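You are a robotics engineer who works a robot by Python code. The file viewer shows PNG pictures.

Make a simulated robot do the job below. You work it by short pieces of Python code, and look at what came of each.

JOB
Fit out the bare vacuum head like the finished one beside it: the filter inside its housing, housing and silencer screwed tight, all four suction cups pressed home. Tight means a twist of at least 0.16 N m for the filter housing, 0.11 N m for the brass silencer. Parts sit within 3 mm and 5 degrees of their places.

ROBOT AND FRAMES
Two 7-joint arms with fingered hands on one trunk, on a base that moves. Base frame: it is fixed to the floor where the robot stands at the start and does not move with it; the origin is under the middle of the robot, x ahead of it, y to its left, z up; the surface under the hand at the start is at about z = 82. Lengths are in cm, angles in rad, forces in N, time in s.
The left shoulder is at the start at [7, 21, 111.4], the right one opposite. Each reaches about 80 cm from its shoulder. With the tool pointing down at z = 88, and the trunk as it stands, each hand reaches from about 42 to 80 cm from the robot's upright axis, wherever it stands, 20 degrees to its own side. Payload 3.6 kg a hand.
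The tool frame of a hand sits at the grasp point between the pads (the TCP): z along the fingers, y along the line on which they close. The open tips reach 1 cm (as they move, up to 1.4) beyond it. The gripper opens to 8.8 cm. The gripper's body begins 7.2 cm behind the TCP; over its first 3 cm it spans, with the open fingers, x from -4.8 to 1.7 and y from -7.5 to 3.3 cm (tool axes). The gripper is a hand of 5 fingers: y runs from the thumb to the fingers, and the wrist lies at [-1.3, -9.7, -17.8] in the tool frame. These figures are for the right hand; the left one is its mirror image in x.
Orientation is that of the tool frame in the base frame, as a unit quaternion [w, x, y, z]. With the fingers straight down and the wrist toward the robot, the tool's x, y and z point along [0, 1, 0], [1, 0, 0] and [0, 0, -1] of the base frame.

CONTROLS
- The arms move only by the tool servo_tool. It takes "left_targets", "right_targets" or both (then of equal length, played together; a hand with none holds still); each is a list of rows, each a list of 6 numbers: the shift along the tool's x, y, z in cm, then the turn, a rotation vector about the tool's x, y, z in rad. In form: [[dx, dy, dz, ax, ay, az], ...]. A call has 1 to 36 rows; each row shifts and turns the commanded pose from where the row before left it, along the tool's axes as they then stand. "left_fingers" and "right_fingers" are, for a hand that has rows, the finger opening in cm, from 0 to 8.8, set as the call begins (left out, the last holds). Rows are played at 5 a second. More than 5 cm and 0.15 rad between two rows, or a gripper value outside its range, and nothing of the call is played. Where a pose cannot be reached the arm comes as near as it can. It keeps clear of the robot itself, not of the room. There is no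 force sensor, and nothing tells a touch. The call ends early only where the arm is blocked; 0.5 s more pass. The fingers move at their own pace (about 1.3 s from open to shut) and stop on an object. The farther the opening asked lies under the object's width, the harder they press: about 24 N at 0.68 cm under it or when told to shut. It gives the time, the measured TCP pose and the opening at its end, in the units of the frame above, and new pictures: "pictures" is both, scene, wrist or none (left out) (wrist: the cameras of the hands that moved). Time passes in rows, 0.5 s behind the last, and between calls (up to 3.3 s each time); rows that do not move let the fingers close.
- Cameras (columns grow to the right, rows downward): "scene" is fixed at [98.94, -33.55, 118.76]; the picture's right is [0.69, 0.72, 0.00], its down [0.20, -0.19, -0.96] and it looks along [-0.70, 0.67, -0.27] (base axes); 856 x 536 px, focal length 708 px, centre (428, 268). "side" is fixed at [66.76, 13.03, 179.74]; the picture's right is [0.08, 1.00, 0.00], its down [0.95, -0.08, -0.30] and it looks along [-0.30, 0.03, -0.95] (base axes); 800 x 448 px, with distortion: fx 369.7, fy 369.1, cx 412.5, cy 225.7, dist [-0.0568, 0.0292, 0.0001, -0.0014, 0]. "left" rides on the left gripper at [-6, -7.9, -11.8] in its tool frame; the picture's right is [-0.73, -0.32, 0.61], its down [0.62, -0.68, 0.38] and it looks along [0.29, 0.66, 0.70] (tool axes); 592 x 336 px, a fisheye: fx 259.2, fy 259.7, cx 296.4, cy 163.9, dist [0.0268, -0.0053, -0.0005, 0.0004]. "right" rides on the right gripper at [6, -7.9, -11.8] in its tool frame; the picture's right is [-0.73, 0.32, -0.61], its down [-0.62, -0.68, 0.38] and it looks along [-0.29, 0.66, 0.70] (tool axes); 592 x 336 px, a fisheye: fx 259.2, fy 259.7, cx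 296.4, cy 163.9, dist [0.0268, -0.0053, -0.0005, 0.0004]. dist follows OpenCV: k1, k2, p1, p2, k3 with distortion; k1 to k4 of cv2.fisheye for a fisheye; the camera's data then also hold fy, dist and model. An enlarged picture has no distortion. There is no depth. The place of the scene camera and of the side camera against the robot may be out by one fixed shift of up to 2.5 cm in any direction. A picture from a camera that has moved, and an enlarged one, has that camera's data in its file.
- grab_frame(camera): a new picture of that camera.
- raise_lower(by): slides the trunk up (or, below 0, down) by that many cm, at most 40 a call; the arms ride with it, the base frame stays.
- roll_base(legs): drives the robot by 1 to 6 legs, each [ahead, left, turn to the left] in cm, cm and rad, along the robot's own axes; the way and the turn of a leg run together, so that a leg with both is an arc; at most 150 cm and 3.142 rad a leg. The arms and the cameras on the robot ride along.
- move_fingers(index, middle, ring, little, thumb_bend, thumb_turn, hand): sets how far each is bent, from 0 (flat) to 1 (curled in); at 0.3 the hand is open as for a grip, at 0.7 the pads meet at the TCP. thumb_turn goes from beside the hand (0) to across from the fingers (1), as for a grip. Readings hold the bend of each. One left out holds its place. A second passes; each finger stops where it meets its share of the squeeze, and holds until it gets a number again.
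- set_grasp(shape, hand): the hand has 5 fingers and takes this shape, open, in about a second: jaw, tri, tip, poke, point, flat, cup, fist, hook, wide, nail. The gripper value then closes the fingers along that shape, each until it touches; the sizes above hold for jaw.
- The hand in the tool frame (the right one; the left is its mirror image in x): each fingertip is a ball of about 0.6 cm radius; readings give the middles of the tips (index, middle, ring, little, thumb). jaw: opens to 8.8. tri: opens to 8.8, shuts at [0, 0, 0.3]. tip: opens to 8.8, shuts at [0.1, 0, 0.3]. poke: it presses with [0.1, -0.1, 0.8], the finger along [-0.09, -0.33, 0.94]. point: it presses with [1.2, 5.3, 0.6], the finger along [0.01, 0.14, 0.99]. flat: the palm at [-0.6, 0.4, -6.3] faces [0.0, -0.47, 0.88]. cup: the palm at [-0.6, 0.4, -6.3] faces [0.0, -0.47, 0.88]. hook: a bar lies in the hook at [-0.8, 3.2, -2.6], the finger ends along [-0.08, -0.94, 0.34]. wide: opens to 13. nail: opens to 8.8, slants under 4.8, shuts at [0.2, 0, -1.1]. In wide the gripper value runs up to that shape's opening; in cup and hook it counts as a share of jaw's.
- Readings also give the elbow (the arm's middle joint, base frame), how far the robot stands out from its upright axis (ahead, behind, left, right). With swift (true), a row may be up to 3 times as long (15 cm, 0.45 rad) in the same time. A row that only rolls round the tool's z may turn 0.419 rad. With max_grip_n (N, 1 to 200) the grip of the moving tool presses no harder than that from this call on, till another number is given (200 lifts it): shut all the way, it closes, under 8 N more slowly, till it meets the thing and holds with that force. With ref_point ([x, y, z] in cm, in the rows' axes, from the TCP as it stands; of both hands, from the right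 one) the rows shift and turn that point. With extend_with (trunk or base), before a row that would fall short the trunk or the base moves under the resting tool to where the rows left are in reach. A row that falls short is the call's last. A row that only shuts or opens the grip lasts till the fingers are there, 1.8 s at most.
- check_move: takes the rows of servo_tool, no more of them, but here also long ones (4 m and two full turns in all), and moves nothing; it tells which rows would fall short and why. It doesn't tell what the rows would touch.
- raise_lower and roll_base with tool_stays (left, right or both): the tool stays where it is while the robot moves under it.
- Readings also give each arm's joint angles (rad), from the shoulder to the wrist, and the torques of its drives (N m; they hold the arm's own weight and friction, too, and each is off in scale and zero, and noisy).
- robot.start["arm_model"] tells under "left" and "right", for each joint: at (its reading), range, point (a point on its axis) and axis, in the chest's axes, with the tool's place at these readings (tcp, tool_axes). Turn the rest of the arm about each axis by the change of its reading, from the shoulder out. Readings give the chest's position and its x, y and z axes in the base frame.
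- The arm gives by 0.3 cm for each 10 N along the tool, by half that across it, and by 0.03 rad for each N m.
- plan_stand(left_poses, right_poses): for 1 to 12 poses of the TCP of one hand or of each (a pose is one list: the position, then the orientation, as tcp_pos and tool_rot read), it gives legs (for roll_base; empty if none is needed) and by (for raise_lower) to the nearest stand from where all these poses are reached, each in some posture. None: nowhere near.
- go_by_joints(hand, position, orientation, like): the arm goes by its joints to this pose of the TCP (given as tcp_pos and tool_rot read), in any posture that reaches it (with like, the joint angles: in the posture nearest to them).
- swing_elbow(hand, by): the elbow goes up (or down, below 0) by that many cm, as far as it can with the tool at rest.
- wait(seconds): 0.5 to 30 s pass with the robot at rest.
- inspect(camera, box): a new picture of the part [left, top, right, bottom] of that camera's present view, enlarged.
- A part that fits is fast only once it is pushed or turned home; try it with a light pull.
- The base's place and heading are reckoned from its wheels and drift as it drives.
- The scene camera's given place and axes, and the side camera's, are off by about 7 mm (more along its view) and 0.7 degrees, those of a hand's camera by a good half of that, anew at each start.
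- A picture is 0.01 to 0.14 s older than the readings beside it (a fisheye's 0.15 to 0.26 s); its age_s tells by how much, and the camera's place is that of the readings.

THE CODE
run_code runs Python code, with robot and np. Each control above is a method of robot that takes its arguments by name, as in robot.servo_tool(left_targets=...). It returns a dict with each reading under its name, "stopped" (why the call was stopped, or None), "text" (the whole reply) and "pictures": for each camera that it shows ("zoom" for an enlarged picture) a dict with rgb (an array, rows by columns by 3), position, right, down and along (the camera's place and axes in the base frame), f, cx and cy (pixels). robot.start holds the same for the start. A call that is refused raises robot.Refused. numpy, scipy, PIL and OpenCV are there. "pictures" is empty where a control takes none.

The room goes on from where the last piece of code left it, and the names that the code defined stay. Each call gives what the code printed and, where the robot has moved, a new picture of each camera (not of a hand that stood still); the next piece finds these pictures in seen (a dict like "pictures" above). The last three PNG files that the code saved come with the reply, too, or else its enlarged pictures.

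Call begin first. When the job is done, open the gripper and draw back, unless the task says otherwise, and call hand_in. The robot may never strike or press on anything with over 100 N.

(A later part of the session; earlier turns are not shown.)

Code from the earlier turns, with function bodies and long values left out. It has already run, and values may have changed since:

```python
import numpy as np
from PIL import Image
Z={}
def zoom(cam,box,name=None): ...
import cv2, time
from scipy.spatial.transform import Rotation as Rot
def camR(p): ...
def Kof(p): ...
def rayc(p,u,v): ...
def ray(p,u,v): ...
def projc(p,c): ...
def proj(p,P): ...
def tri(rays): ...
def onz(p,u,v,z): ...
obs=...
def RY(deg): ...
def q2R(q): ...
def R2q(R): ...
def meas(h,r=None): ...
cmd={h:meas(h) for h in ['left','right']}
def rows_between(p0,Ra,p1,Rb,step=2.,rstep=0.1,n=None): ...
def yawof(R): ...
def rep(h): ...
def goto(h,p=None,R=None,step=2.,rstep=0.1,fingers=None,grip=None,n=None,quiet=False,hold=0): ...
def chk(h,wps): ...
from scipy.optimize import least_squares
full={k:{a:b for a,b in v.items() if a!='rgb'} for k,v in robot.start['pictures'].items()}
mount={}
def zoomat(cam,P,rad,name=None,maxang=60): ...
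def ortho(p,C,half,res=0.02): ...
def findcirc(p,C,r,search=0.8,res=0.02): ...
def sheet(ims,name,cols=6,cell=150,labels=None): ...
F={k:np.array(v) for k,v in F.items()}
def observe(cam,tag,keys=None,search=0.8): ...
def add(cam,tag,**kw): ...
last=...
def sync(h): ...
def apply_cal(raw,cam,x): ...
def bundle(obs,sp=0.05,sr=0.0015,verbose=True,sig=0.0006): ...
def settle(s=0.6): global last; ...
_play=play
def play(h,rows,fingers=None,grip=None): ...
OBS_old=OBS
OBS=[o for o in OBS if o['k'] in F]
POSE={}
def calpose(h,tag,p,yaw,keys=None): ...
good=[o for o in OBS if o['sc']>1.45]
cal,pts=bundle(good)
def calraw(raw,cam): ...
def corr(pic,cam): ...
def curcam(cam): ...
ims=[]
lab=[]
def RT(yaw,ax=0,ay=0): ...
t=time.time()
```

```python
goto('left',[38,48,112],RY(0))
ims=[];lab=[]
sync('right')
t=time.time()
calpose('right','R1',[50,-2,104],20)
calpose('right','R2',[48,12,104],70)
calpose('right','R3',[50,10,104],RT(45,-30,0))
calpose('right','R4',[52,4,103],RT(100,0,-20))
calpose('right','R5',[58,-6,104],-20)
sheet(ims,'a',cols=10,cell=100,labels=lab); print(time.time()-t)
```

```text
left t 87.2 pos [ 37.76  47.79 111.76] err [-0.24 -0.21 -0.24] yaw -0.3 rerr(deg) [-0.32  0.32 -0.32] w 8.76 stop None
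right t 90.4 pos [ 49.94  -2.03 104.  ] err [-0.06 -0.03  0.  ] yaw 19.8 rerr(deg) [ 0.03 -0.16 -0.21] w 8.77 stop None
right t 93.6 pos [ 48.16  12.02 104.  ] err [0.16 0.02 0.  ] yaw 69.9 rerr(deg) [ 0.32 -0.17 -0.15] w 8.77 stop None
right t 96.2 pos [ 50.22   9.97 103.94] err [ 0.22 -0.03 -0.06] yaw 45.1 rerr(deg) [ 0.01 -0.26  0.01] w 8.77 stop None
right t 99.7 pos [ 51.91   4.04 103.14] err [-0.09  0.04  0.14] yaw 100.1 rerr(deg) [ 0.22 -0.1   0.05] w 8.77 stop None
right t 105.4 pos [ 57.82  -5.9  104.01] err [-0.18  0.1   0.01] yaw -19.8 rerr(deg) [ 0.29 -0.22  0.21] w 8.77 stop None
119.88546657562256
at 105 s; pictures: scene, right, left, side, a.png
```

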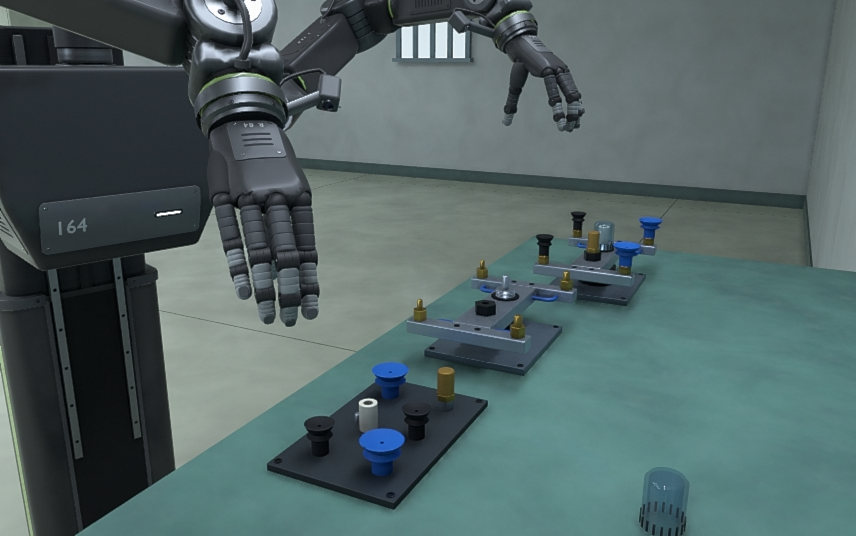

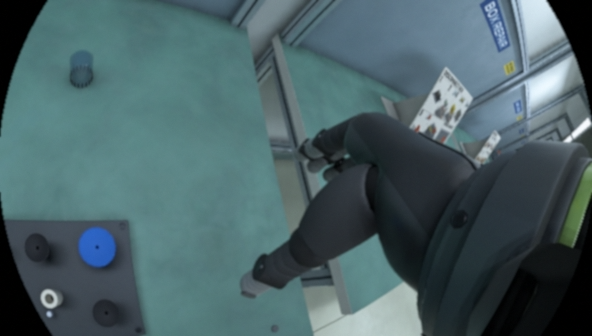

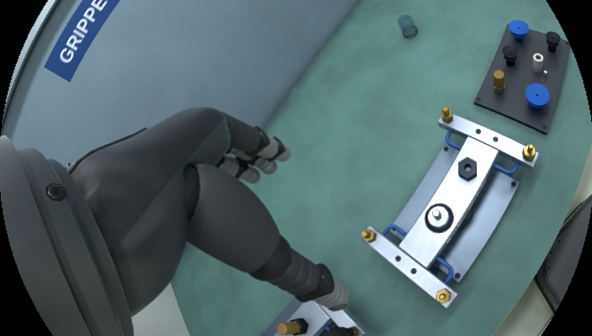

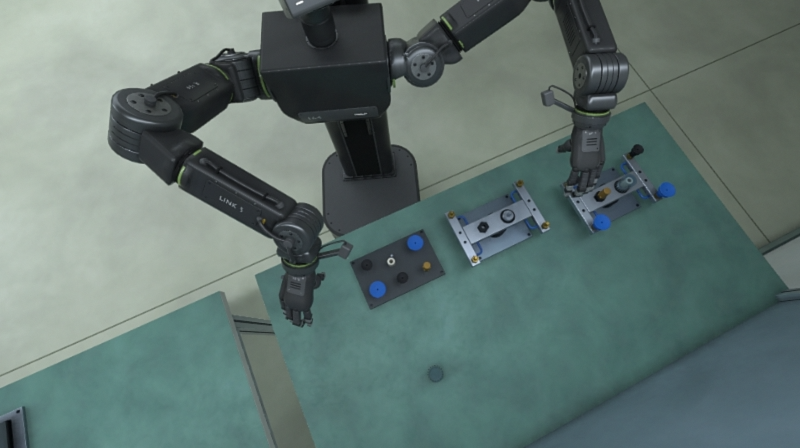

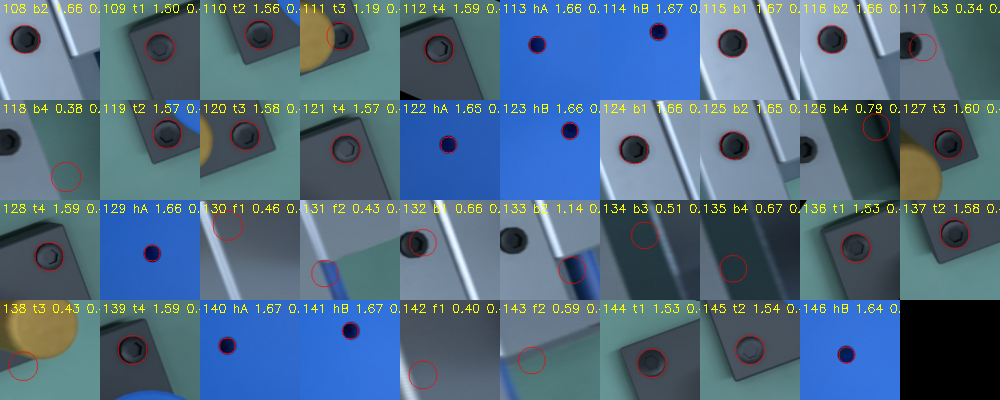

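```python
good=[o for o in OBS if o['sc']>1.45]
cal,pts=bundle(good,sp=0.05,sr=0.001,sig=0.0004); F.update(pts)
for h in ['left','right']:
    A=[];Ms=[]
    for tag in POSE:
        oo=[o for o in OBS if o['tag']==tag and o['cam']==h]
        if not oo: continue
        p,R=oo[0]['pose']; A.append(R.inv().apply(oo[0]['raw']['position']-p)); Ms.append(R.inv().as_matrix()@camR(oo[0]['raw']))
    print(h,np.mean(A,0),np.std(A,0)); print(np.round(Rot.from_matrix(Ms).mean().as_matrix(),4))
    mount[h]=(mount[h][0],Rot.from_matrix(Ms).mean().as_matrix())
def pnp(oo,cam):
    def res(x):
        return np.ravel([(lambda q:(lambda v:v/np.linalg.norm(v))((F[o['k']]-q['position'])@camR(q))-rayc(o['raw'],*o['uv']))(apply_cal(o['raw'],cam,cal[cam]+x)) for o in oo]+[x[:3]*0.3,x[3:]*0.006])
    return least_squares(res,np.zeros(6)).x
for tag in POSE:
    oo=[o for o in good if o['tag']==tag]; h=oo[0]['cam']; x=pnp(oo,h); q=apply_cal(oo[0]['raw'],h,x)
    Rt=camR(q)@mount[h][1].T; pt=q['position']-Rt@mount[h][0]
    q=oo[0]['raw']; Rt2=camR(q)@mount[h][1].T; pt2=q['position']-Rt2@mount[h][0]
    print(tag,'seen-cmd',pt-POSE[tag][0][0],np.degrees((Rot.from_matrix(Rt)*POSE[tag][0][1].inv()).as_rotvec()),'seen-read',pt-POSE[tag][1][0],'seen-camread',pt-pt2)
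```

```text
cost 81.50747687542558 n 234
left [-0.04  0.2  -0.01] [ 0.01 -0.1   0.46] sd [0.05 0.05 0.05] [0.04 0.04 0.04]
right [-0.34  0.24  0.3 ] [ 0.43 -0.15 -0.71] sd [0.07 0.08 0.06] [0.06 0.05 0.05]
scene [-0.41  0.05 -0.29] [ 1.85 -0.9   0.11] sd [0.07 0.06 0.08] [0.1  0.12 0.1 ]
side [-0.03 -0.05  0.72] [ 0.74  0.98 -1.42] sd [0.2  0.11 0.05] [0.19 0.35 0.11]
b1 [42.39 28.19 88.12] [0.02 0.02 0.05]
b2 [45.02 29.14 88.12] [0.02 0.02 0.05]
b3 [35.25 47.93 88.12] [0.03 0.03 0.05]
b4 [37.88 48.88 88.13] [0.03 0.03 0.05]
f1 [36.81 61.25 88.13] [0.04 0.05 0.06]
f2 [39.44 62.2  88.13] [0.04 0.05 0.07]
hA [43.39 16.33 85.8 ] [0.02 0.03 0.05]
hB [54.72  5.56 85.81] [0.03 0.03 0.06]
t1 [46.7  -0.74 82.95] [0.03 0.04 0.06]
t2 [58.34  3.47 82.96] [0.03 0.03 0.06]
t3 [51.41 22.63 82.94] [0.02 0.02 0.05]
t4 [39.77 18.42 82.93] [0.03 0.03 0.05]
L1 [ 0.07  0.05 -0.03] [ 0.03 -0.07 -0.04]
L10 [ 0.01  0.03 -0.04] [ 0.   -0.01 -0.04]
L11 [ 0.04 -0.04 -0.04] [-0.06 -0.09  0.1 ]
L12 [-0.02 -0.05  0.05] [-0.03 -0.    0.08]
L13 [ 0.   -0.01  0.02] [-0.03  0.09 -0.02]
L2 [-0.01 -0.01  0.02] [-0.03  0.02 -0.01]
L3 [-0.01 -0.02  0.  ] [-0.02  0.01 -0.  ]
L4 [-0.07  0.03 -0.04] [ 0.08  0.06 -0.03]
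L5 [ 0.   -0.03  0.  ] [-0.04 -0.02  0.01]
L6 [-0.03  0.03  0.04] [0.04 0.06 0.01]
L7 [ 0.   -0.02  0.02] [0.03 0.01 0.08]
L8 [ 0.    0.04 -0.01] [ 0.05 -0.03 -0.08]
L9 [-0.    0.02 -0.01] [-0.01 -0.02 -0.04]
R1 [-0.02  0.05  0.02] [ 0.03 -0.    0.02]
R2 [ 0.02 -0.02  0.03] [-0.03 -0.04 -0.05]
R3 [0.03 0.02 0.01] [ 0.02 -0.04  0.04]
R4 [-0.06 -0.02 -0.04] [-0.01  0.09 -0.01]
R5 [ 0.02 -0.02 -0.02] [ 0.   -0.01 -0.02]
res cm [0.003, 0.003, 0.001, 0.005, 0.001, 0.002, 0.002, 0.005, 0.005, 0.002, 0.004, 0.002, 0.002, 0.003, 0.002, 0.009, 0.003, 0.006, 0.008, 0.006, 0.002, 0.006, 0.002, 0.002, 0.0, 0.01, 0.006, 0.004, 0.005, 0.002, 0.002, 0.0, 0.003, 0.002, 0.002, 0.002, 0.003, 0.009, 0.004, 0.002, 0.003, 0.003, 0.003, 0.007, 0.004, 0.004, 0.003, 0.002, 0.007, 0.007, 0.002, 0.004, 0.006, 0.004, 0.003, 0.002, 0.006, 0.002, 0.012, 0.009, 0.007, 0.003, 0.006, 0.004, 0.001, 0.003, 0.007, 0.005, 0.009, 0.006, 0.002, 0.002, 0.003, 0.011, 0.006, 0.005, 0.003, 0.004, 0.004, 0.014, 0.005, 0.005, 0.004, 0.008, 0.007, 0.005, 0.001, 0.002, 0.008, 0.003, 0.006, 0.009, 0.003, 0.006, 0.001, 0.006, 0.001, 0.003, 0.001, 0.001, 0.006, 0.002, 0.004, 0.004, 0.003, 0.002, 0.003, 0.002, 0.006, 0.004, 0.002, 0.005, 0.002, 0.005, 0.008, 0.01, 0.003]
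left [ -5.93  -7.86 -11.82] [0.11 0.1  0.09]
[[-0.73  0.62  0.29]
 [-0.32 -0.68  0.66]
 [ 0.61  0.38  0.7 ]]
right [  6.03  -7.87 -11.84] [0.07 0.03 0.06]
[[-0.73 -0.62 -0.29]
 [ 0.32 -0.68  0.66]
 [-0.61  0.38  0.7 ]]
L1 seen-cmd [-0.08  0.17 -0.14] [0.2  0.51 0.07] seen-read [ 0.21 -0.01  0.02] seen-camread [-0.07 -0.07  0.04]
L2 seen-cmd [-0.08 -0.03 -0.05] [0.11 0.02 0.09] seen-read [ 0.07  0.07 -0.07] seen-camread [-0.02  0.03  0.02]
L3 seen-cmd [-0.11 -0.15 -0.14] [0.06 0.6  0.04] seen-read [ 0.06 -0.14  0.08] seen-camread [-0.03  0.01  0.02]
L4 seen-cmd [-0.02 -0.09 -0.1 ] [0.12 0.53 0.  ] seen-read [0.07 0.15 0.04] seen-camread [-0.07 -0.07 -0.06]
L5 seen-cmd [ 0.01  0.04 -0.07] [ 0.02  0.21 -0.25] seen-read [ 0.08  0.06 -0.05] seen-camread [0.04 0.01 0.03]
L6 seen-cmd [ 0.14  0.15 -0.05] [ 0.15  0.53 -0.11] seen-read [ 0.07  0.08 -0.07] seen-camread [-0.03  0.05 -0.06]
L7 seen-cmd [ 0.06  0.02 -0.03] [ 0.37  0.46 -0.16] seen-read [ 0.08 -0.07  0.05] seen-camread [ 0.04  0.01 -0.08]
L8 seen-cmd [ 0.01 -0.08 -0.12] [ 0.23  0.4  -0.01] seen-read [0.22 0.08 0.12] seen-camread [-0.1   0.02  0.04]
L9 seen-cmd [-0.02 -0.12 -0.12] [ 0.12  0.16 -0.1 ] seen-read [ 0.1  -0.02  0.  ] seen-camread [ 0.   -0.03  0.05]
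L10 seen-cmd [ 0.08 -0.09 -0.16] [0.05 0.26 0.19] seen-read [ 0.13  0.03 -0.05] seen-camread [-0.04 -0.02  0.01]
L11 seen-cmd [-0.05  0.06 -0.02] [0.03 0.22 0.  ] seen-read [0.08 0.14 0.1 ] seen-camread [ 0.14 -0.04 -0.06]
L12 seen-cmd [-0.04 -0.08  0.02] [ 0.09  0.31 -0.04] seen-read [0.06 0.11 0.04] seen-camread [ 0.08  0.01 -0.06]
L13 seen-cmd [-0.05 -0.07 -0.08] [0.15 0.27 0.1 ] seen-read [0.08 0.09 0.05] seen-camread [-0.04  0.08  0.04]
R1 seen-cmd [ 0.   -0.04 -0.  ] [ 0.1  -0.12 -0.16] seen-read [ 0.06 -0.01 -0.  ] seen-camread [ 0.04 -0.02  0.01]
R2 seen-cmd [0.12 0.06 0.13] [ 0.34 -0.12 -0.16] seen-read [-0.04  0.04  0.13] seen-camread [-0.07  0.01  0.03]
R3 seen-cmd [0.13 0.05 0.04] [-0.07 -0.24 -0.02] seen-read [-0.09  0.08  0.1 ] seen-camread [0.05 0.04 0.04]
R4 seen-cmd [ 0.01 -0.01  0.09] [ 0.22 -0.23  0.08] seen-read [ 0.1  -0.05 -0.05] seen-camread [ 0.08 -0.07 -0.03]
R5 seen-cmd [-0.08  0.14  0.07] [ 0.29 -0.31  0.15] seen-read [0.1  0.04 0.06] seen-camread [0.01 0.02 0.03]
at 105 s; pictures: none, as the robot has not moved
```

```python
mount['left']=(np.array([-5.97,-7.87,-11.83]),mount['left'][1]); mount['right']=(np.array([5.97,-7.87,-11.83]),mount['right'][1])
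HC=np.mean([F[k] for k in ['b1','b2','b3','b4']],0); ea=(F['b3']+F['b4']-F['b1']-F['b2']); ea[2]=0; ea/=np.linalg.norm(ea); ec=np.array([ea[1],-ea[0],0])
FC=(F['f1']+F['f2'])/2+10.5*ea
def HP(c,a,z,C=None): C=HC if C is None else C; P=C+c*ec+a*ea; P[2]=z; return P
print(HC,ea,ec,FC)
def vortho(p,C,hw,hh,res=0.01,grid=True):
    C=np.array(C,float); d=C-p['position']; d[2]=0; d/=np.linalg.norm(d); e=np.array([d[1],-d[0],0])
    nw,nh=int(2*hw/res),int(2*hh/res); a=(np.arange(nw)+.5)*res-hw; b=hh-(np.arange(nh)+.5)*res
    B,A=np.meshgrid(b,a,indexing='ij'); P=C+A.reshape(-1,1)*e+B.reshape(-1,1)*np.array([0,0,1.]); uv=proj(p,P)-.5
    o=cv2.remap(p['rgb'],uv[:,0].reshape(nh,nw).astype('f'),uv[:,1].reshape(nh,nw).astype('f'),cv2.INTER_CUBIC)
    if grid:
        g=o.copy()
        for z in np.arange(np.ceil((C[2]-hh)*2)/2,C[2]+hh,0.5):
            y=int((C[2]+hh-z)/res); cv2.line(g,(0,y),(nw,y),(255,255,0),1); cv2.putText(o,'%.1f'%z,(0,y-2),0,0.35,(255,255,0),1);cv2.putText(g,'%.1f'%z,(0,y-2),0,0.35,(255,255,0),1)
        for x in np.arange(-np.floor(hw*2)/2,hw,0.5):
            X=int((x+hw)/res); cv2.line(g,(X,0),(X,nh),(255,0,0) if abs(x)<.01 else (255,255,0),1)
        o=cv2.addWeighted(o,0.7,g,0.3,0)
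    return o
def hcat(ims,name):
    H=max(m.shape[0] for m in ims); Image.fromarray(np.hstack([np.pad(m,((0,H-m.shape[0]),(0,4),(0,0))) for m in ims])).save(name+'.png')
def sview(cam,C,hw,hh,res=0.01):
    q=zoomat(cam,C,max(hw,hh)*1.05); return vortho(q,C,hw,hh,res)
for k,(a,b) in obs.items():
    if k in ['post','port','filter','sil','blueA','blueB','blackA','blackB','peg'] or k[0]=='n':
        P,e=tri([ray(calraw(Z[a[0]],'scene'),*a[1:]),ray(calraw(Z[b[0]],'side'),*b[1:])]); print(k,P,e,(P-HC)@ec,(P-HC)@ea)
hcat([sview('scene',HP(c,a,89.5),1.3,2.2) for c,a in [(-6.5,-10.5),(6.5,-10.5),(-6.5,10.5),(6.5,10.5)]],'a')
```

```text
[40.14 38.54 88.12] [-0.34  0.94  0.  ] [0.94 0.34 0.  ] [34.56 71.6  88.13]
blueA [43.37 16.34 86.06] [0.0, 0.0] -4.509289355399181 -21.977699178612635
blueB [54.72  5.54 86.1 ] [0.0, 0.0] 2.4992038768996783 -35.99008407545066
blackA [48.13  3.19 86.08] [0.0, 0.0] -4.49570726803407 -35.955874043631546
blackB [52.32 12.15 86.08] [0.0, 0.0] 2.490621490314604 -28.95533900450574
filter [47.76  9.57 85.93] [0.0, 0.0] -2.674272781412032 -29.831860507555316
sil [49.92 18.69 87.47] [0.02, 0.02] 2.4551292034538865 -21.99579294261308
peg [45.74  9.72 83.91] [0.02, 0.02] -4.5271369685219565 -29.008014812852796
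nNR [37.66 26.24 90.88] [0.01, 0.01] -6.5095450637636585 -10.721261284310748
nFR [50.   30.79 90.88] [0.04, 0.04] 6.638834212675753 -10.63926431921388
nNL [30.6  45.88 90.88] [0.02, 0.02] -6.477242776168568 10.14761201748428
nFL [42.85 50.54 90.82] [0.03, 0.03] 6.632952434313518 10.363507343489996
post [39.08 41.34 91.23] [0.03, 0.03] -0.042219782049690985 2.9985644317662206
port [41.73 34.24 89.54] [0.02, 0.02] 0.03562885480510544 -4.587476576317058
at 105 s; pictures: a.png
```

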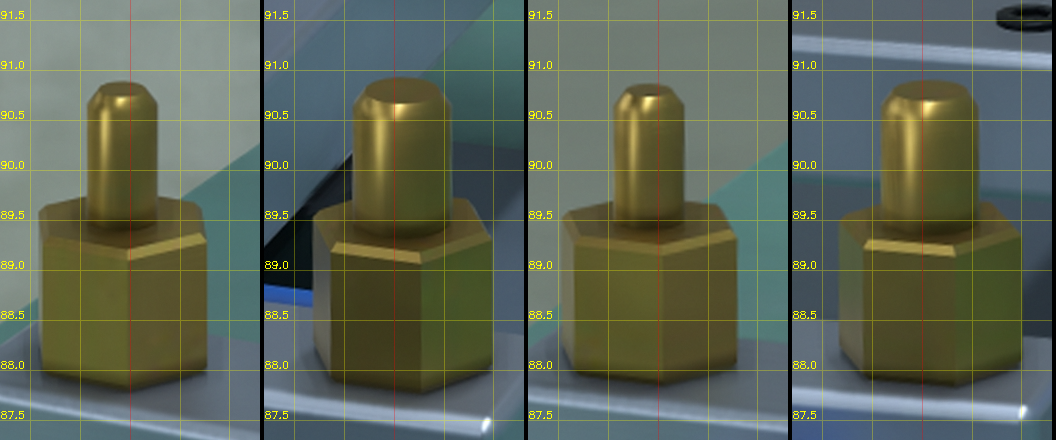

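```python
hcat([sview('scene',HP(0,3,89.7),2.5,2.5),sview('scene',HP(0,-4.5,89.7),2.2,2.5)],'a')
hcat([sview('scene',HP(0,3,91,FC),2.4,3.5,0.013),sview('scene',HP(0,-4.5,91,FC),2,3.5,0.013),sview('scene',HP(-6.6,-10.5,91,FC),1.8,3.5,0.013),sview('scene',HP(6.6,-10.5,91,FC),2.4,3.5,0.013)],'b')
hcat([sview('scene',[47.76,9.57,85],1.5,3,0.012),sview('scene',[49.92,18.69,85],1.5,3,0.012),sview('scene',[48.13,3.19,85],1.8,3,0.012),sview('scene',[54.72,5.55,85],2.4,3,0.012)],'c')
```

```text
at 105 s; pictures: a.png, b.png, c.png
```

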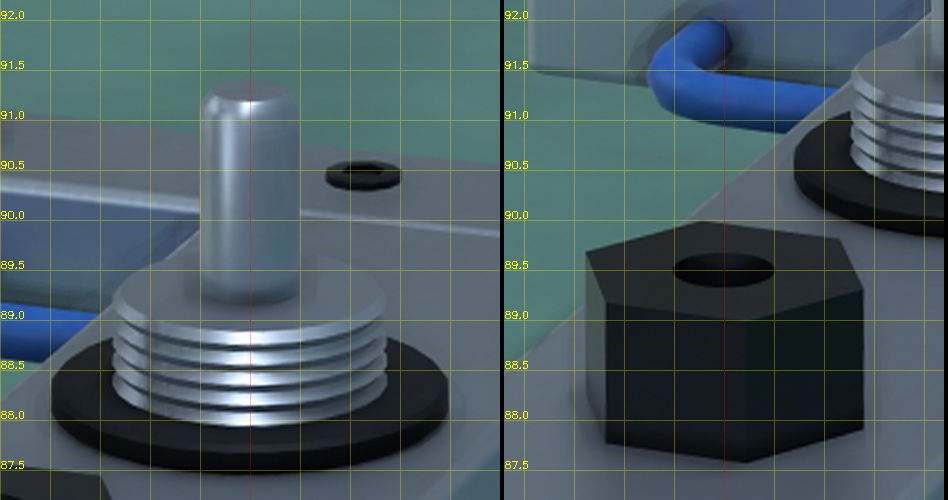

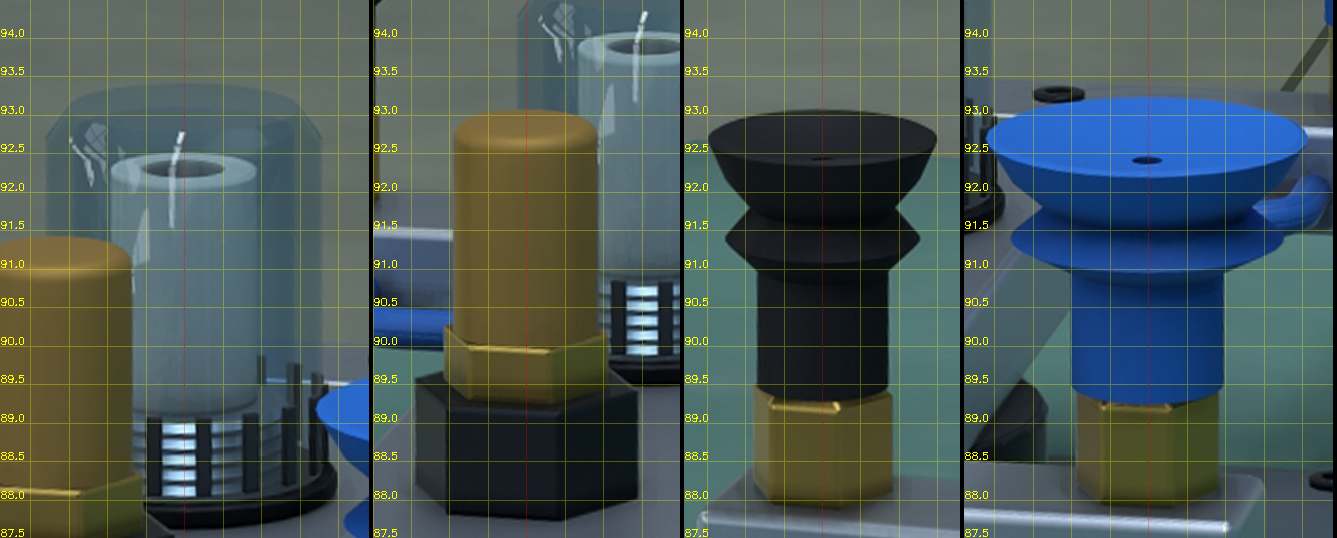

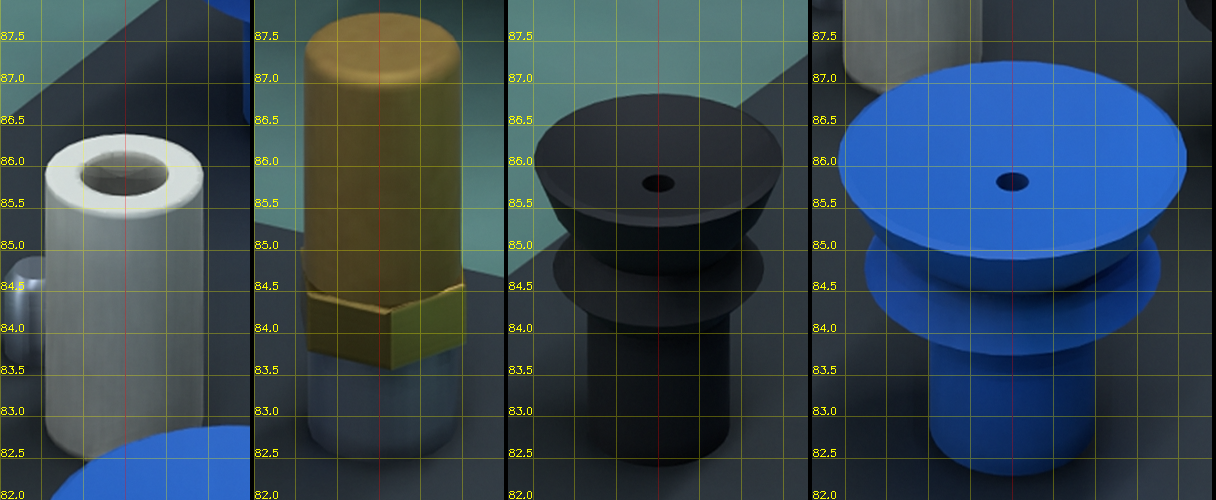

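```python
goto('right',[45,-22,110],RY(0))
goto('left',[56,26,100],RY(35))
last=robot.set_grasp(shape='tri',hand='left')
vs=[]
for w in [8.8,5.5,4.2,3.0,1.9]:
    goto('left',fingers=w,hold=4,quiet=True); settle(0.5)
    print(w,last['left_width'],last['left_bend'],last['left_fingertips'])
    if w in (4.2,3.0,1.9): vs.append(sview('scene',cmd['left'][0]+[0,0,2],4.5,4.5,0.022))
hcat(vs,'a')
```

```text
right t 108.1 pos [ 44.73 -21.87 109.93] err [-0.27  0.13 -0.07] yaw 0.2 rerr(deg) [ 0.49 -0.32  0.16] w 8.77 stop None
left t 111.9 pos [55.83 25.76 99.76] err [-0.17 -0.24 -0.24] yaw 34.6 rerr(deg) [ 0.06  0.36 -0.44] w 8.76 stop None
8.8 8.64 [0.31, 0.3, 0.95, 0.96, 0.3, 0.97] [[-0.66, 4.87, 0.25], [0.73, 5.07, 0.35], [2.13, -0.6, -4.68], [3.01, -0.83, -5.25], [0.07, -5.1, 0.12]]
5.5 5.5 [0.45, 0.45, 0.95, 0.96, 0.45, 0.99] [[-0.74, 3.21, 0.32], [0.74, 3.36, 0.3], [2.13, -0.6, -4.68], [3.06, -0.67, -5.2], [0.04, -3.38, 0.22]]
4.2 4.18 [0.51, 0.51, 0.95, 0.96, 0.52, 1.0] [[-0.68, 2.72, 0.33], [0.81, 2.72, 0.24], [2.13, -0.6, -4.68], [2.98, -0.74, -5.16], [0.03, -2.81, 0.25]]
3.0 3.04 [0.56, 0.56, 0.95, 0.96, 0.56, 1.0] [[-0.72, 2.1, 0.31], [0.69, 2.01, 0.39], [2.13, -0.6, -4.68], [2.98, -0.74, -5.16], [-0.02, -2.17, 0.22]]
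1.9 1.81 [0.61, 0.62, 0.95, 0.96, 0.62, 1.0] [[-0.78, 1.53, 0.34], [0.69, 1.56, 0.36], [2.13, -0.6, -4.68], [3.04, -0.74, -5.17], [-0.06, -1.6, 0.29]]
at 124 s; pictures: scene, right, left, side, a.png
```

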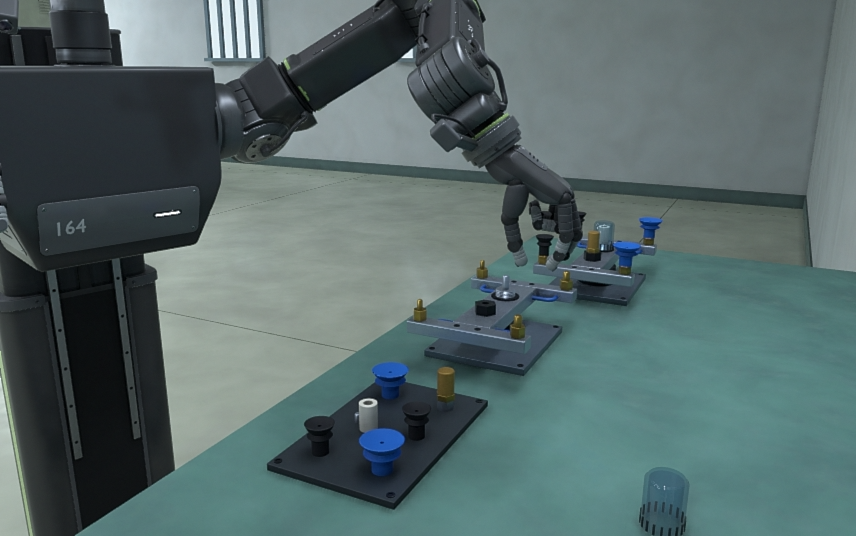

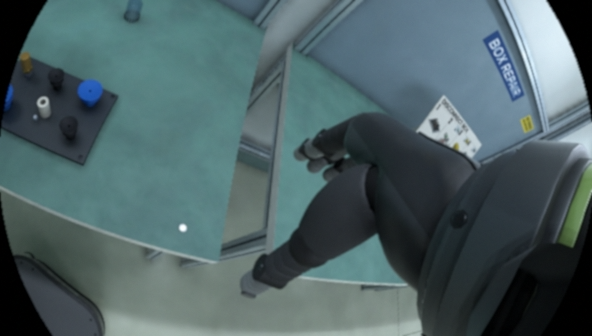

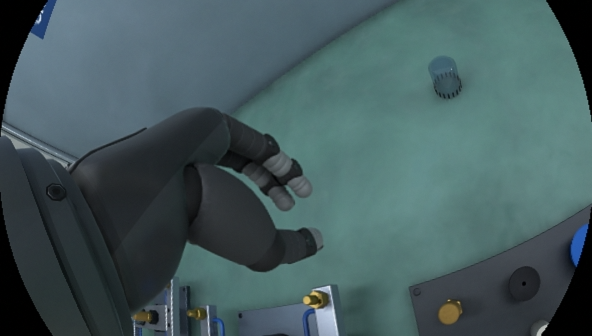

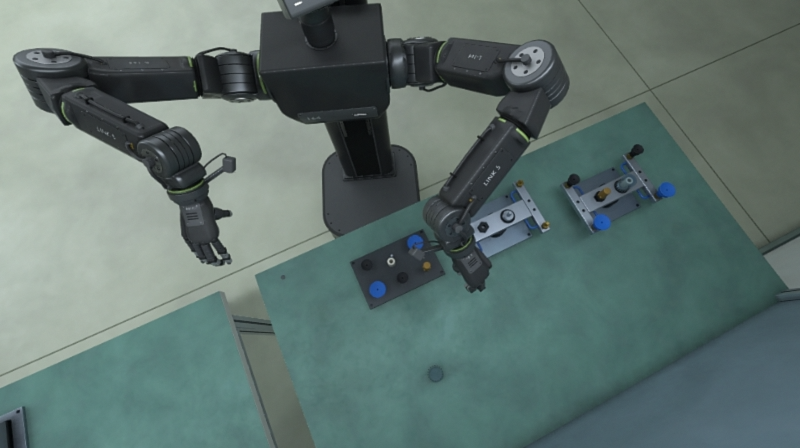

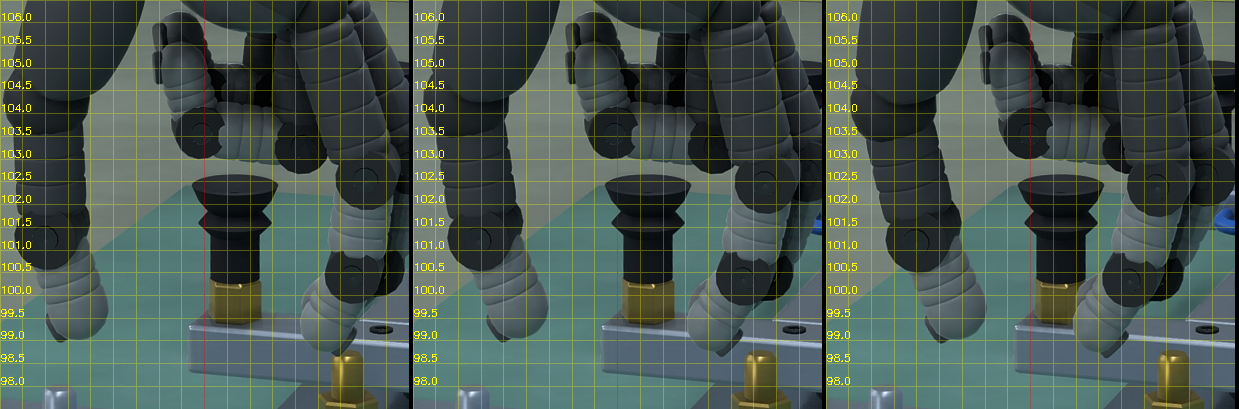

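```python
def axis_of(x): a=np.array([x[3],x[4],1.]); return a/np.linalg.norm(a)
def contour(model,x,cp,ds=0.08):
    a=axis_of(x); B=np.array(x[:3]); v=cp-B; u1=v-(v@a)*a; D=np.linalg.norm(u1); u1/=D; u2=np.cross(a,u1)
    P=[];T=[]
    for e in model:
        if e[0]=='r':
            _,z,r,s=e; lo,hi={'all':(-180,180),'front':(-80,80),'back':(100,260)}.get(s,s) if isinstance(s,str) else s
            th=np.radians(np.linspace(lo,hi,max(6,int(np.radians(hi-lo)*r/ds))))
            P.append(B+z*a+r*(np.outer(np.cos(th),u1)+np.outer(np.sin(th),u2))); T.append(-np.outer(np.sin(th),u1)+np.outer(np.cos(th),u2))
        else:
            _,z0,z1,r=e; zz=np.linspace(z0,z1,max(3,int((z1-z0)/ds))); c=r/D; s=np.sqrt(1-c*c)
            for sg in(1,-1): P.append(B+np.outer(zz,a)+r*(c*u1+sg*s*u2)); T.append(np.tile(a,(len(zz),1)))
    return np.vstack(P),np.vstack(T)
def snap(q,P,T,search,thr=0.08):
    if 'g' not in q: q['g']=cv2.GaussianBlur(np.log(q['rgb'].astype('f')+20),(0,0),1.0)
    uv=proj(q,P); t=proj(q,P+0.01*T)-uv; t/=np.linalg.norm(t,axis=1,keepdims=True); n=np.c_[-t[:,1],t[:,0]]
    sc=np.median(np.linalg.norm(proj(q,P+0.1*np.cross(T,(P-q['position'])/np.linalg.norm(P-q['position'],axis=1,keepdims=True)))-uv,axis=1))/0.1
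    ks=np.linspace(-search,search,41); G=0
    for dt in(-0.03,0,0.03):
        pr=[]
        for dn in(-0.02,0.02):
            X=uv[:,None,:]+(ks[None,:,None]+dn)*sc*n[:,None,:]+dt*sc*t[:,None,:]-.5
            pr.append(cv2.remap(q['g'],X[...,0].astype('f'),X[...,1].astype('f'),cv2.INTER_LINEAR,borderMode=cv2.BORDER_REPLICATE))
        G=G+(pr[1]-pr[0])/3
    G=np.linalg.norm(G,axis=2)
    pk=np.zeros_like(G,bool); pk[:,1:-1]=(G[:,1:-1]>=G[:,:-2])&(G[:,1:-1]>G[:,2:])
    W=np.sqrt(G)*pk*np.exp(-ks**2/2/(search*0.6)**2); j=W.argmax(1).clip(1,39); i=np.arange(len(j))
    den=G[i,j-1]-2*G[i,j]+G[i,j+1]; d=ks[j]+(ks[1]-ks[0])*np.clip((G[i,j-1]-G[i,j+1])/(2*den-1e-9),-1,1)
    H,Wd=q['rgb'].shape[:2]; ok=(G[i,j]>thr)&pk[i,j]&(uv[:,0]>3)&(uv[:,0]<Wd-3)&(uv[:,1]>3)&(uv[:,1]<H-3)
    return uv+d[:,None]*sc*n,n,ok,sc
def mfor(model,q): return model.get(q['cam'],model['*']) if isinstance(model,dict) else model
def fit(model,x0,views,prior=(.3,.3,.3,.1,.1),searches=(0.3,0.2,0.12,0.08,0.06),verbose=True):
    x0=np.array(x0,float); x=x0.copy(); prior=np.array(prior)
    for s in searches:
        tg=[snap(q,*contour(mfor(model,q),x,q['position']),s) for q in views]
        def res(y,pr=True):
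            o=[(((proj(q,contour(mfor(model,q),y,q['position'])[0])-t)*n).sum(1)/sc)[ok] for q,(t,n,ok,sc) in zip(views,tg)]
            return np.concatenate(o+[(y-x0)/prior*0.03]) if pr else o
        x=least_squares(res,x,loss='cauchy',f_scale=s*0.25,x_scale=[.1,.1,.1,.03,.03]).x
    if verbose: print(' fit',x[:3],'tilt',np.degrees(x[3:]),[('%d/%d'%((abs(e)<0.025).sum(),len(t[0]))) for e,t in zip(res(x,False),tg)])
    return x
def localize(q,model,x,searches=(0.25,0.15,0.08,0.06)):
    p0=q['position'].copy(); d=np.zeros(3); ray_=(np.array(x[:3])-p0); ray_/=np.linalg.norm(ray_)
    P,T=contour(mfor(model,q),x,p0)
    for s in searches:
        t,n,ok,sc=snap(q,P-d,T,s)
        d=least_squares(lambda y:np.r_[(((proj(q,P-y)-t)*n).sum(1)/sc)[ok],y*0.2,y@ray_*3],d,loss='cauchy',f_scale=s*0.25).x
    e=(((proj(q,P-d)-t)*n).sum(1)/sc)[ok]
    q['position']=p0+d; print(' loc',q['cam'],d,'%d/%d'%((abs(e)<0.025).sum(),len(P))); return d
def overlay(q,items,H=520):
    im=q['rgb'].copy()
    for (model,x),col in zip(items,[(255,0,0),(0,255,0),(255,255,0),(0,255,255)]):
        for u,v in proj(q,contour(mfor(model,q),x,q['position'])[0]):
            if abs(u)<5e3 and abs(v)<5e3: cv2.circle(im,(int((u-.5)*16),int((v-.5)*16)),14,col,-1,cv2.LINE_AA,4)
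    if im.shape[1]>im.shape[0]*1.3: c=im.shape[1]//2; im=im[:,c-im.shape[0]//2:c+im.shape[0]//2]
    return im
Mfil=[('r',3.0,0.95,'all'),('r',3.0,0.53,'all'),('r',0.03,0.94,'front'),('s',0.1,2.9,0.95)]
Mboss=[('s',1.3,2.8,0.5),('r',0,2.0,(60,130)),('r',0,2.0,(-130,-60)),('r',-0.2,2.0,'front')]
XB=np.r_[HP(0,3,88.25),0,0]
goto('left',[47.76,9.57,93],RY(-20),fingers=4); settle()
V=[zoomat(c,[47.76,9.57,84.4],2.5) for c in ['scene','left','side']]
xf=fit(Mfil,[47.76,9.57,82.9,0,0],[V[0],V[2]],prior=(.3,.3,.3,.001,.001))
localize(V[1],Mfil,xf)
hcat([overlay(q,[(Mfil,xf)]) for q in V],'a')
V=[zoomat(c,XB[:3]+[0,0,1],2.8) for c in ['scene','side']]
xb=fit(Mboss,XB,V,prior=(.3,.3,.3,.001,.001)); print(XB)
hcat([overlay(q,[(Mboss,xb)]) for q in V],'b')
```

```text
left t 126.5 pos [47.52  9.42 92.9 ] err [-0.24 -0.15 -0.1 ] yaw -20.1 rerr(deg) [ 0.31  0.36 -0.11] w 3.93 stop None
 fit [47.64  9.65 82.84] tilt [ 0.   -0.01] ['154/217', '34/217']
 loc left [-0.19  0.01 -0.07] 215/217
 fit [39.09 41.37 88.32] tilt [ 0.02 -0.01] ['124/165', '137/165']
[39.12 41.36 88.25  0.    0.  ]
at 127 s; pictures: scene, left, side, a.png, b.png
```

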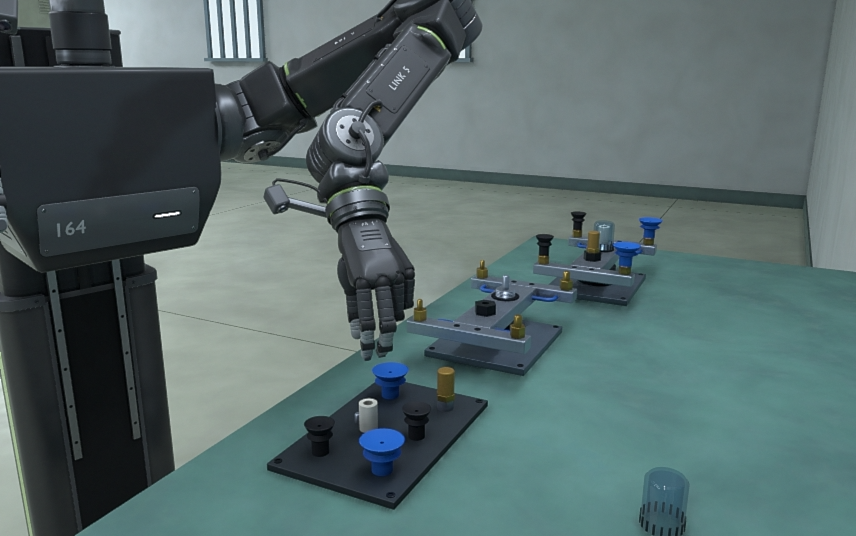

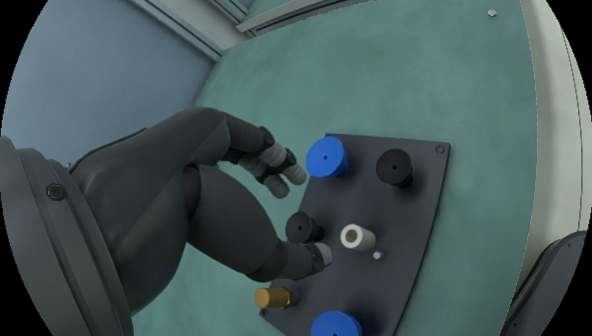

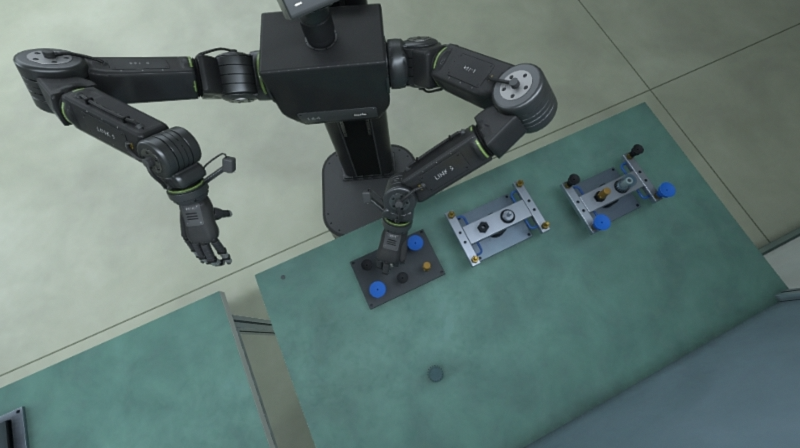

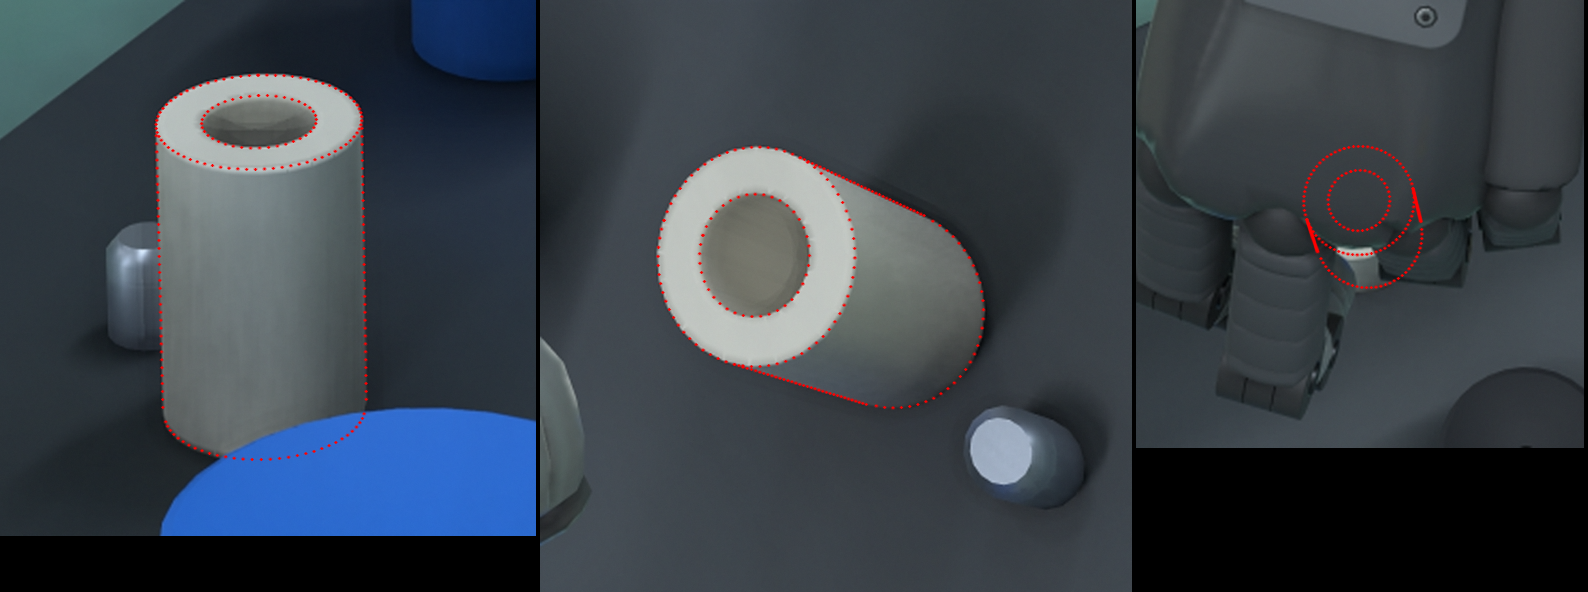

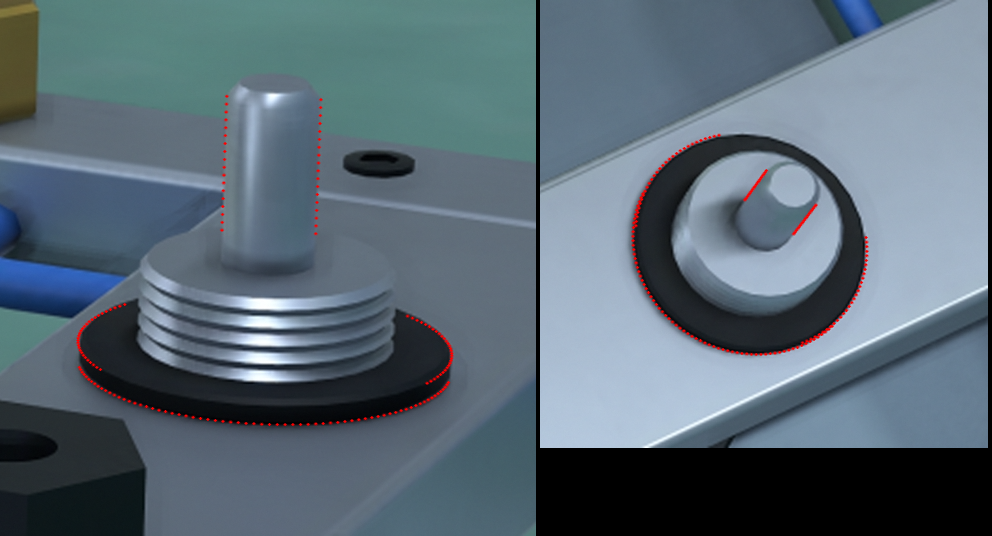

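```python
def calmount(h):
    p,M=mount[h]; return p+M@cal[h][3:6], M@Rot.from_rotvec(cal[h][:3]).as_matrix()
def handpose(q):
    p,M=calmount(q['cam']); R=Rot.from_matrix(camR(q)@M.T); return q['position']-R.apply(p),R
def tipsw(h,pose=None):
    p,R=pose or cmd[h]; return p+R.apply(np.array(last[h+'_fingertips']))
V=[zoomat(c,[47.76,9.57,84.4],2.5) for c in ['scene','left']]
xf=fit(Mfil,[47.76,9.57,82.9,0,0],V,prior=(.3,.3,.3,.001,.001))
hp=handpose(V[1]); print(hp[0]-cmd['left'][0],np.degrees((hp[1]*cmd['left'][1].inv()).as_rotvec())); cmd['left']=hp
G=np.r_[xf[:2],85.55]-RY(-20).apply([0,0.09,0])
goto('left',G+[0,0,2.0],RY(-20),step=1,fingers=3.4); settle()
V=[zoomat(c,[47.76,9.57,85.2],3) for c in ['scene','left']]
localize(V[1],Mfil,xf); hp=handpose(V[1]); print(hp[0]-cmd['left'][0],np.degrees((hp[1]*cmd['left'][1].inv()).as_rotvec())); cmd['left']=hp
goto('left',G,RY(-20),step=0.5); settle()
V=[zoomat(c,[47.76,9.57,85.2],3) for c in ['scene','left']]
localize(V[1],Mfil,xf); hp=handpose(V[1]); print(hp[0]-cmd['left'][0],np.degrees((hp[1]*cmd['left'][1].inv()).as_rotvec()))
hcat([overlay(q,[(Mfil,xf)]) for q in V],'a')
```

```text
fit [47.7   9.59 82.92] tilt [2.11 0.83] ['62/217', '166/217']
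[-0.02 -0.06 -0.14] [ 0.36  0.33 -0.09]
left t 128.7 pos [47.54  9.45 87.58] err [-0.08 -0.17  0.03] yaw -20.1 rerr(deg) [-0.16  0.03 -0.11] w 3.36 stop None
 loc left [-0.19  0.06  0.18] 159/217
[-0.13 -0.09  0.13] [-0.    0.02 -0.05]
left t 130.7 pos [47.54  9.56 85.31] err [-0.08 -0.06 -0.24] yaw -20.1 rerr(deg) [-0.16  0.03 -0.11] w 3.36 stop None
 loc left [-0.01  0.12  0.02] 163/217
[ 0.09  0.12 -0.12] [-0.01 -0.02 -0.12]
at 131 s; pictures: scene, left, side, a.png
```

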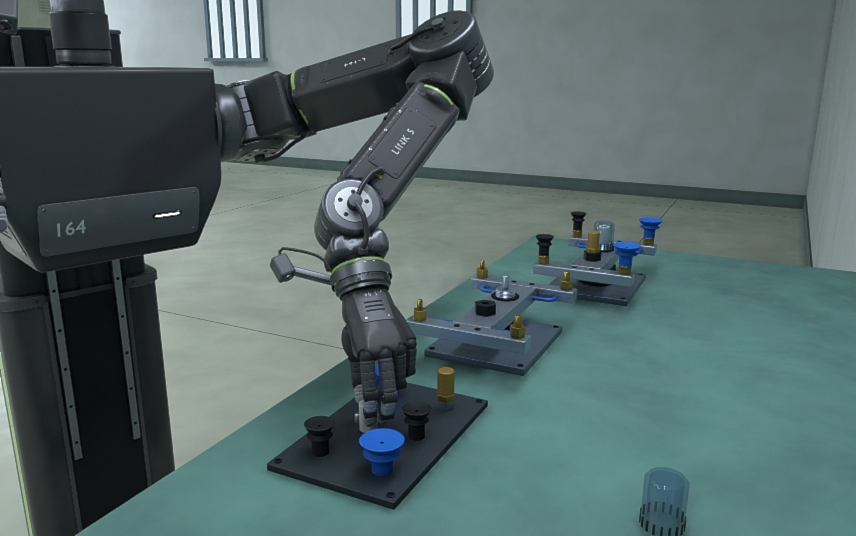

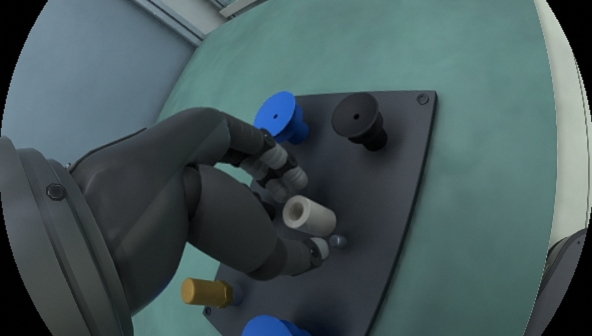

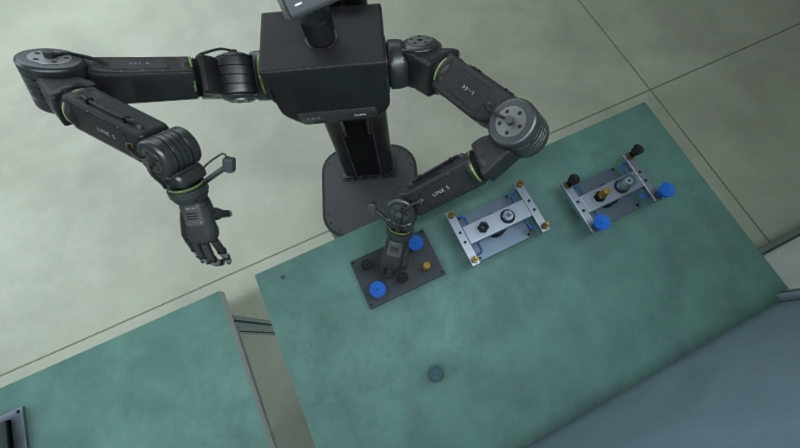

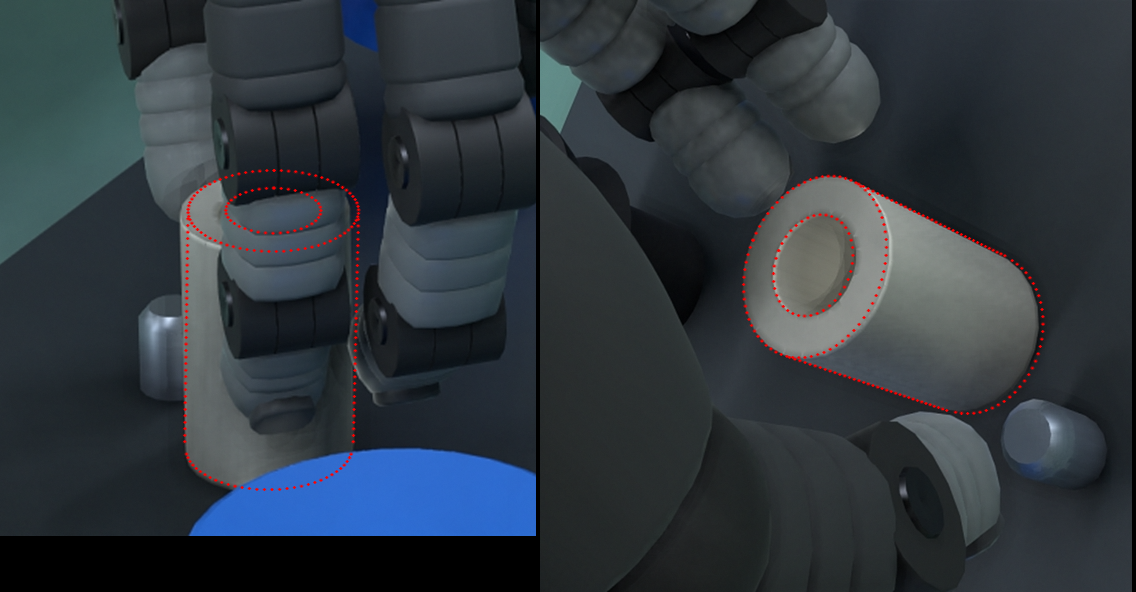

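```python
def rob(e,c): return np.sign(e)*c*np.sqrt(np.log1p((e/c)**2))
def fit(model,x0,views,prior=(.3,.3,.3,.1,.1),searches=(0.3,0.2,0.12,0.08,0.06),verbose=True):
    x0=np.array(x0,float); x=x0.copy(); prior=np.array(prior)
    for s in searches:
        tg=[snap(q,*contour(mfor(model,q),x,q['position']),s) for q in views]
        def res(y,pr=True):
            o=[(((proj(q,contour(mfor(model,q),y,q['position'])[0])-t)*n).sum(1)/sc)[ok] for q,(t,n,ok,sc) in zip(views,tg)]
            return np.concatenate([rob(e,s*0.35) for e in o]+[(y-x0)/prior*0.04]) if pr else o
        x=least_squares(res,x,x_scale=[.1,.1,.1,.03,.03]).x
    if verbose: print(' fit',x[:3],'tilt',np.degrees(x[3:]),[('%d/%d'%((abs(e)<0.025).sum(),len(t[0]))) for e,t in zip(res(x,False),tg)])
    return x
def localize(q,model,x,searches=(0.25,0.15,0.08,0.06),depth=0.6):
    p0=q['position'].copy(); d=np.zeros(3); ray_=(np.array(x[:3])-p0); ray_/=np.linalg.norm(ray_)
    P,T=contour(mfor(model,q),x,p0)
    for s in searches:
        t,n,ok,sc=snap(q,P-d,T,s)
        d=least_squares(lambda y:np.r_[rob((((proj(q,P-y)-t)*n).sum(1)/sc)[ok],s*0.35),y*0.1,y@ray_*depth],d).x
    e=(((proj(q,P-d)-t)*n).sum(1)/sc)[ok]
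    q['position']=p0+d; print(' loc',q['cam'],d,'%d/%d'%((abs(e)<0.025).sum(),len(P))); return d
def rebase(q,setit=True):
    h=q['cam']; hp=handpose(q); print(' seen',hp[0],'seen-cmd',hp[0]-cmd[h][0],np.degrees((hp[1]*cmd[h][1].inv()).as_rotvec()))
    if setit: cmd[h]=hp
    return hp
xf=np.array([47.75,9.57,82.9,0,0])
V=[zoomat(c,[47.76,9.57,85.2],3) for c in ['scene','left']]
localize(V[1],Mfil,xf); hp=rebase(V[1])
print('filter in tool',hp[1].inv().apply(xf[:3]+[0,0,3]-hp[0]), last['left_fingertips'])
hcat([overlay(q,[(Mfil,xf)]) for q in V],'a')
```

```text
loc left [-0.05  0.07  0.01] 208/217
 seen [47.66  9.68 85.41] seen-cmd [ 0.04  0.06 -0.14] [-0.01 -0.02 -0.12]
filter in tool [-0.08  0.12 -0.49] [[-0.62, 2.26, 0.23], [0.66, 2.34, 0.27], [2.13, -0.6, -4.68], [3.05, -0.72, -5.25], [0.0, -2.31, 0.19]]
at 131 s; pictures: a.png
```

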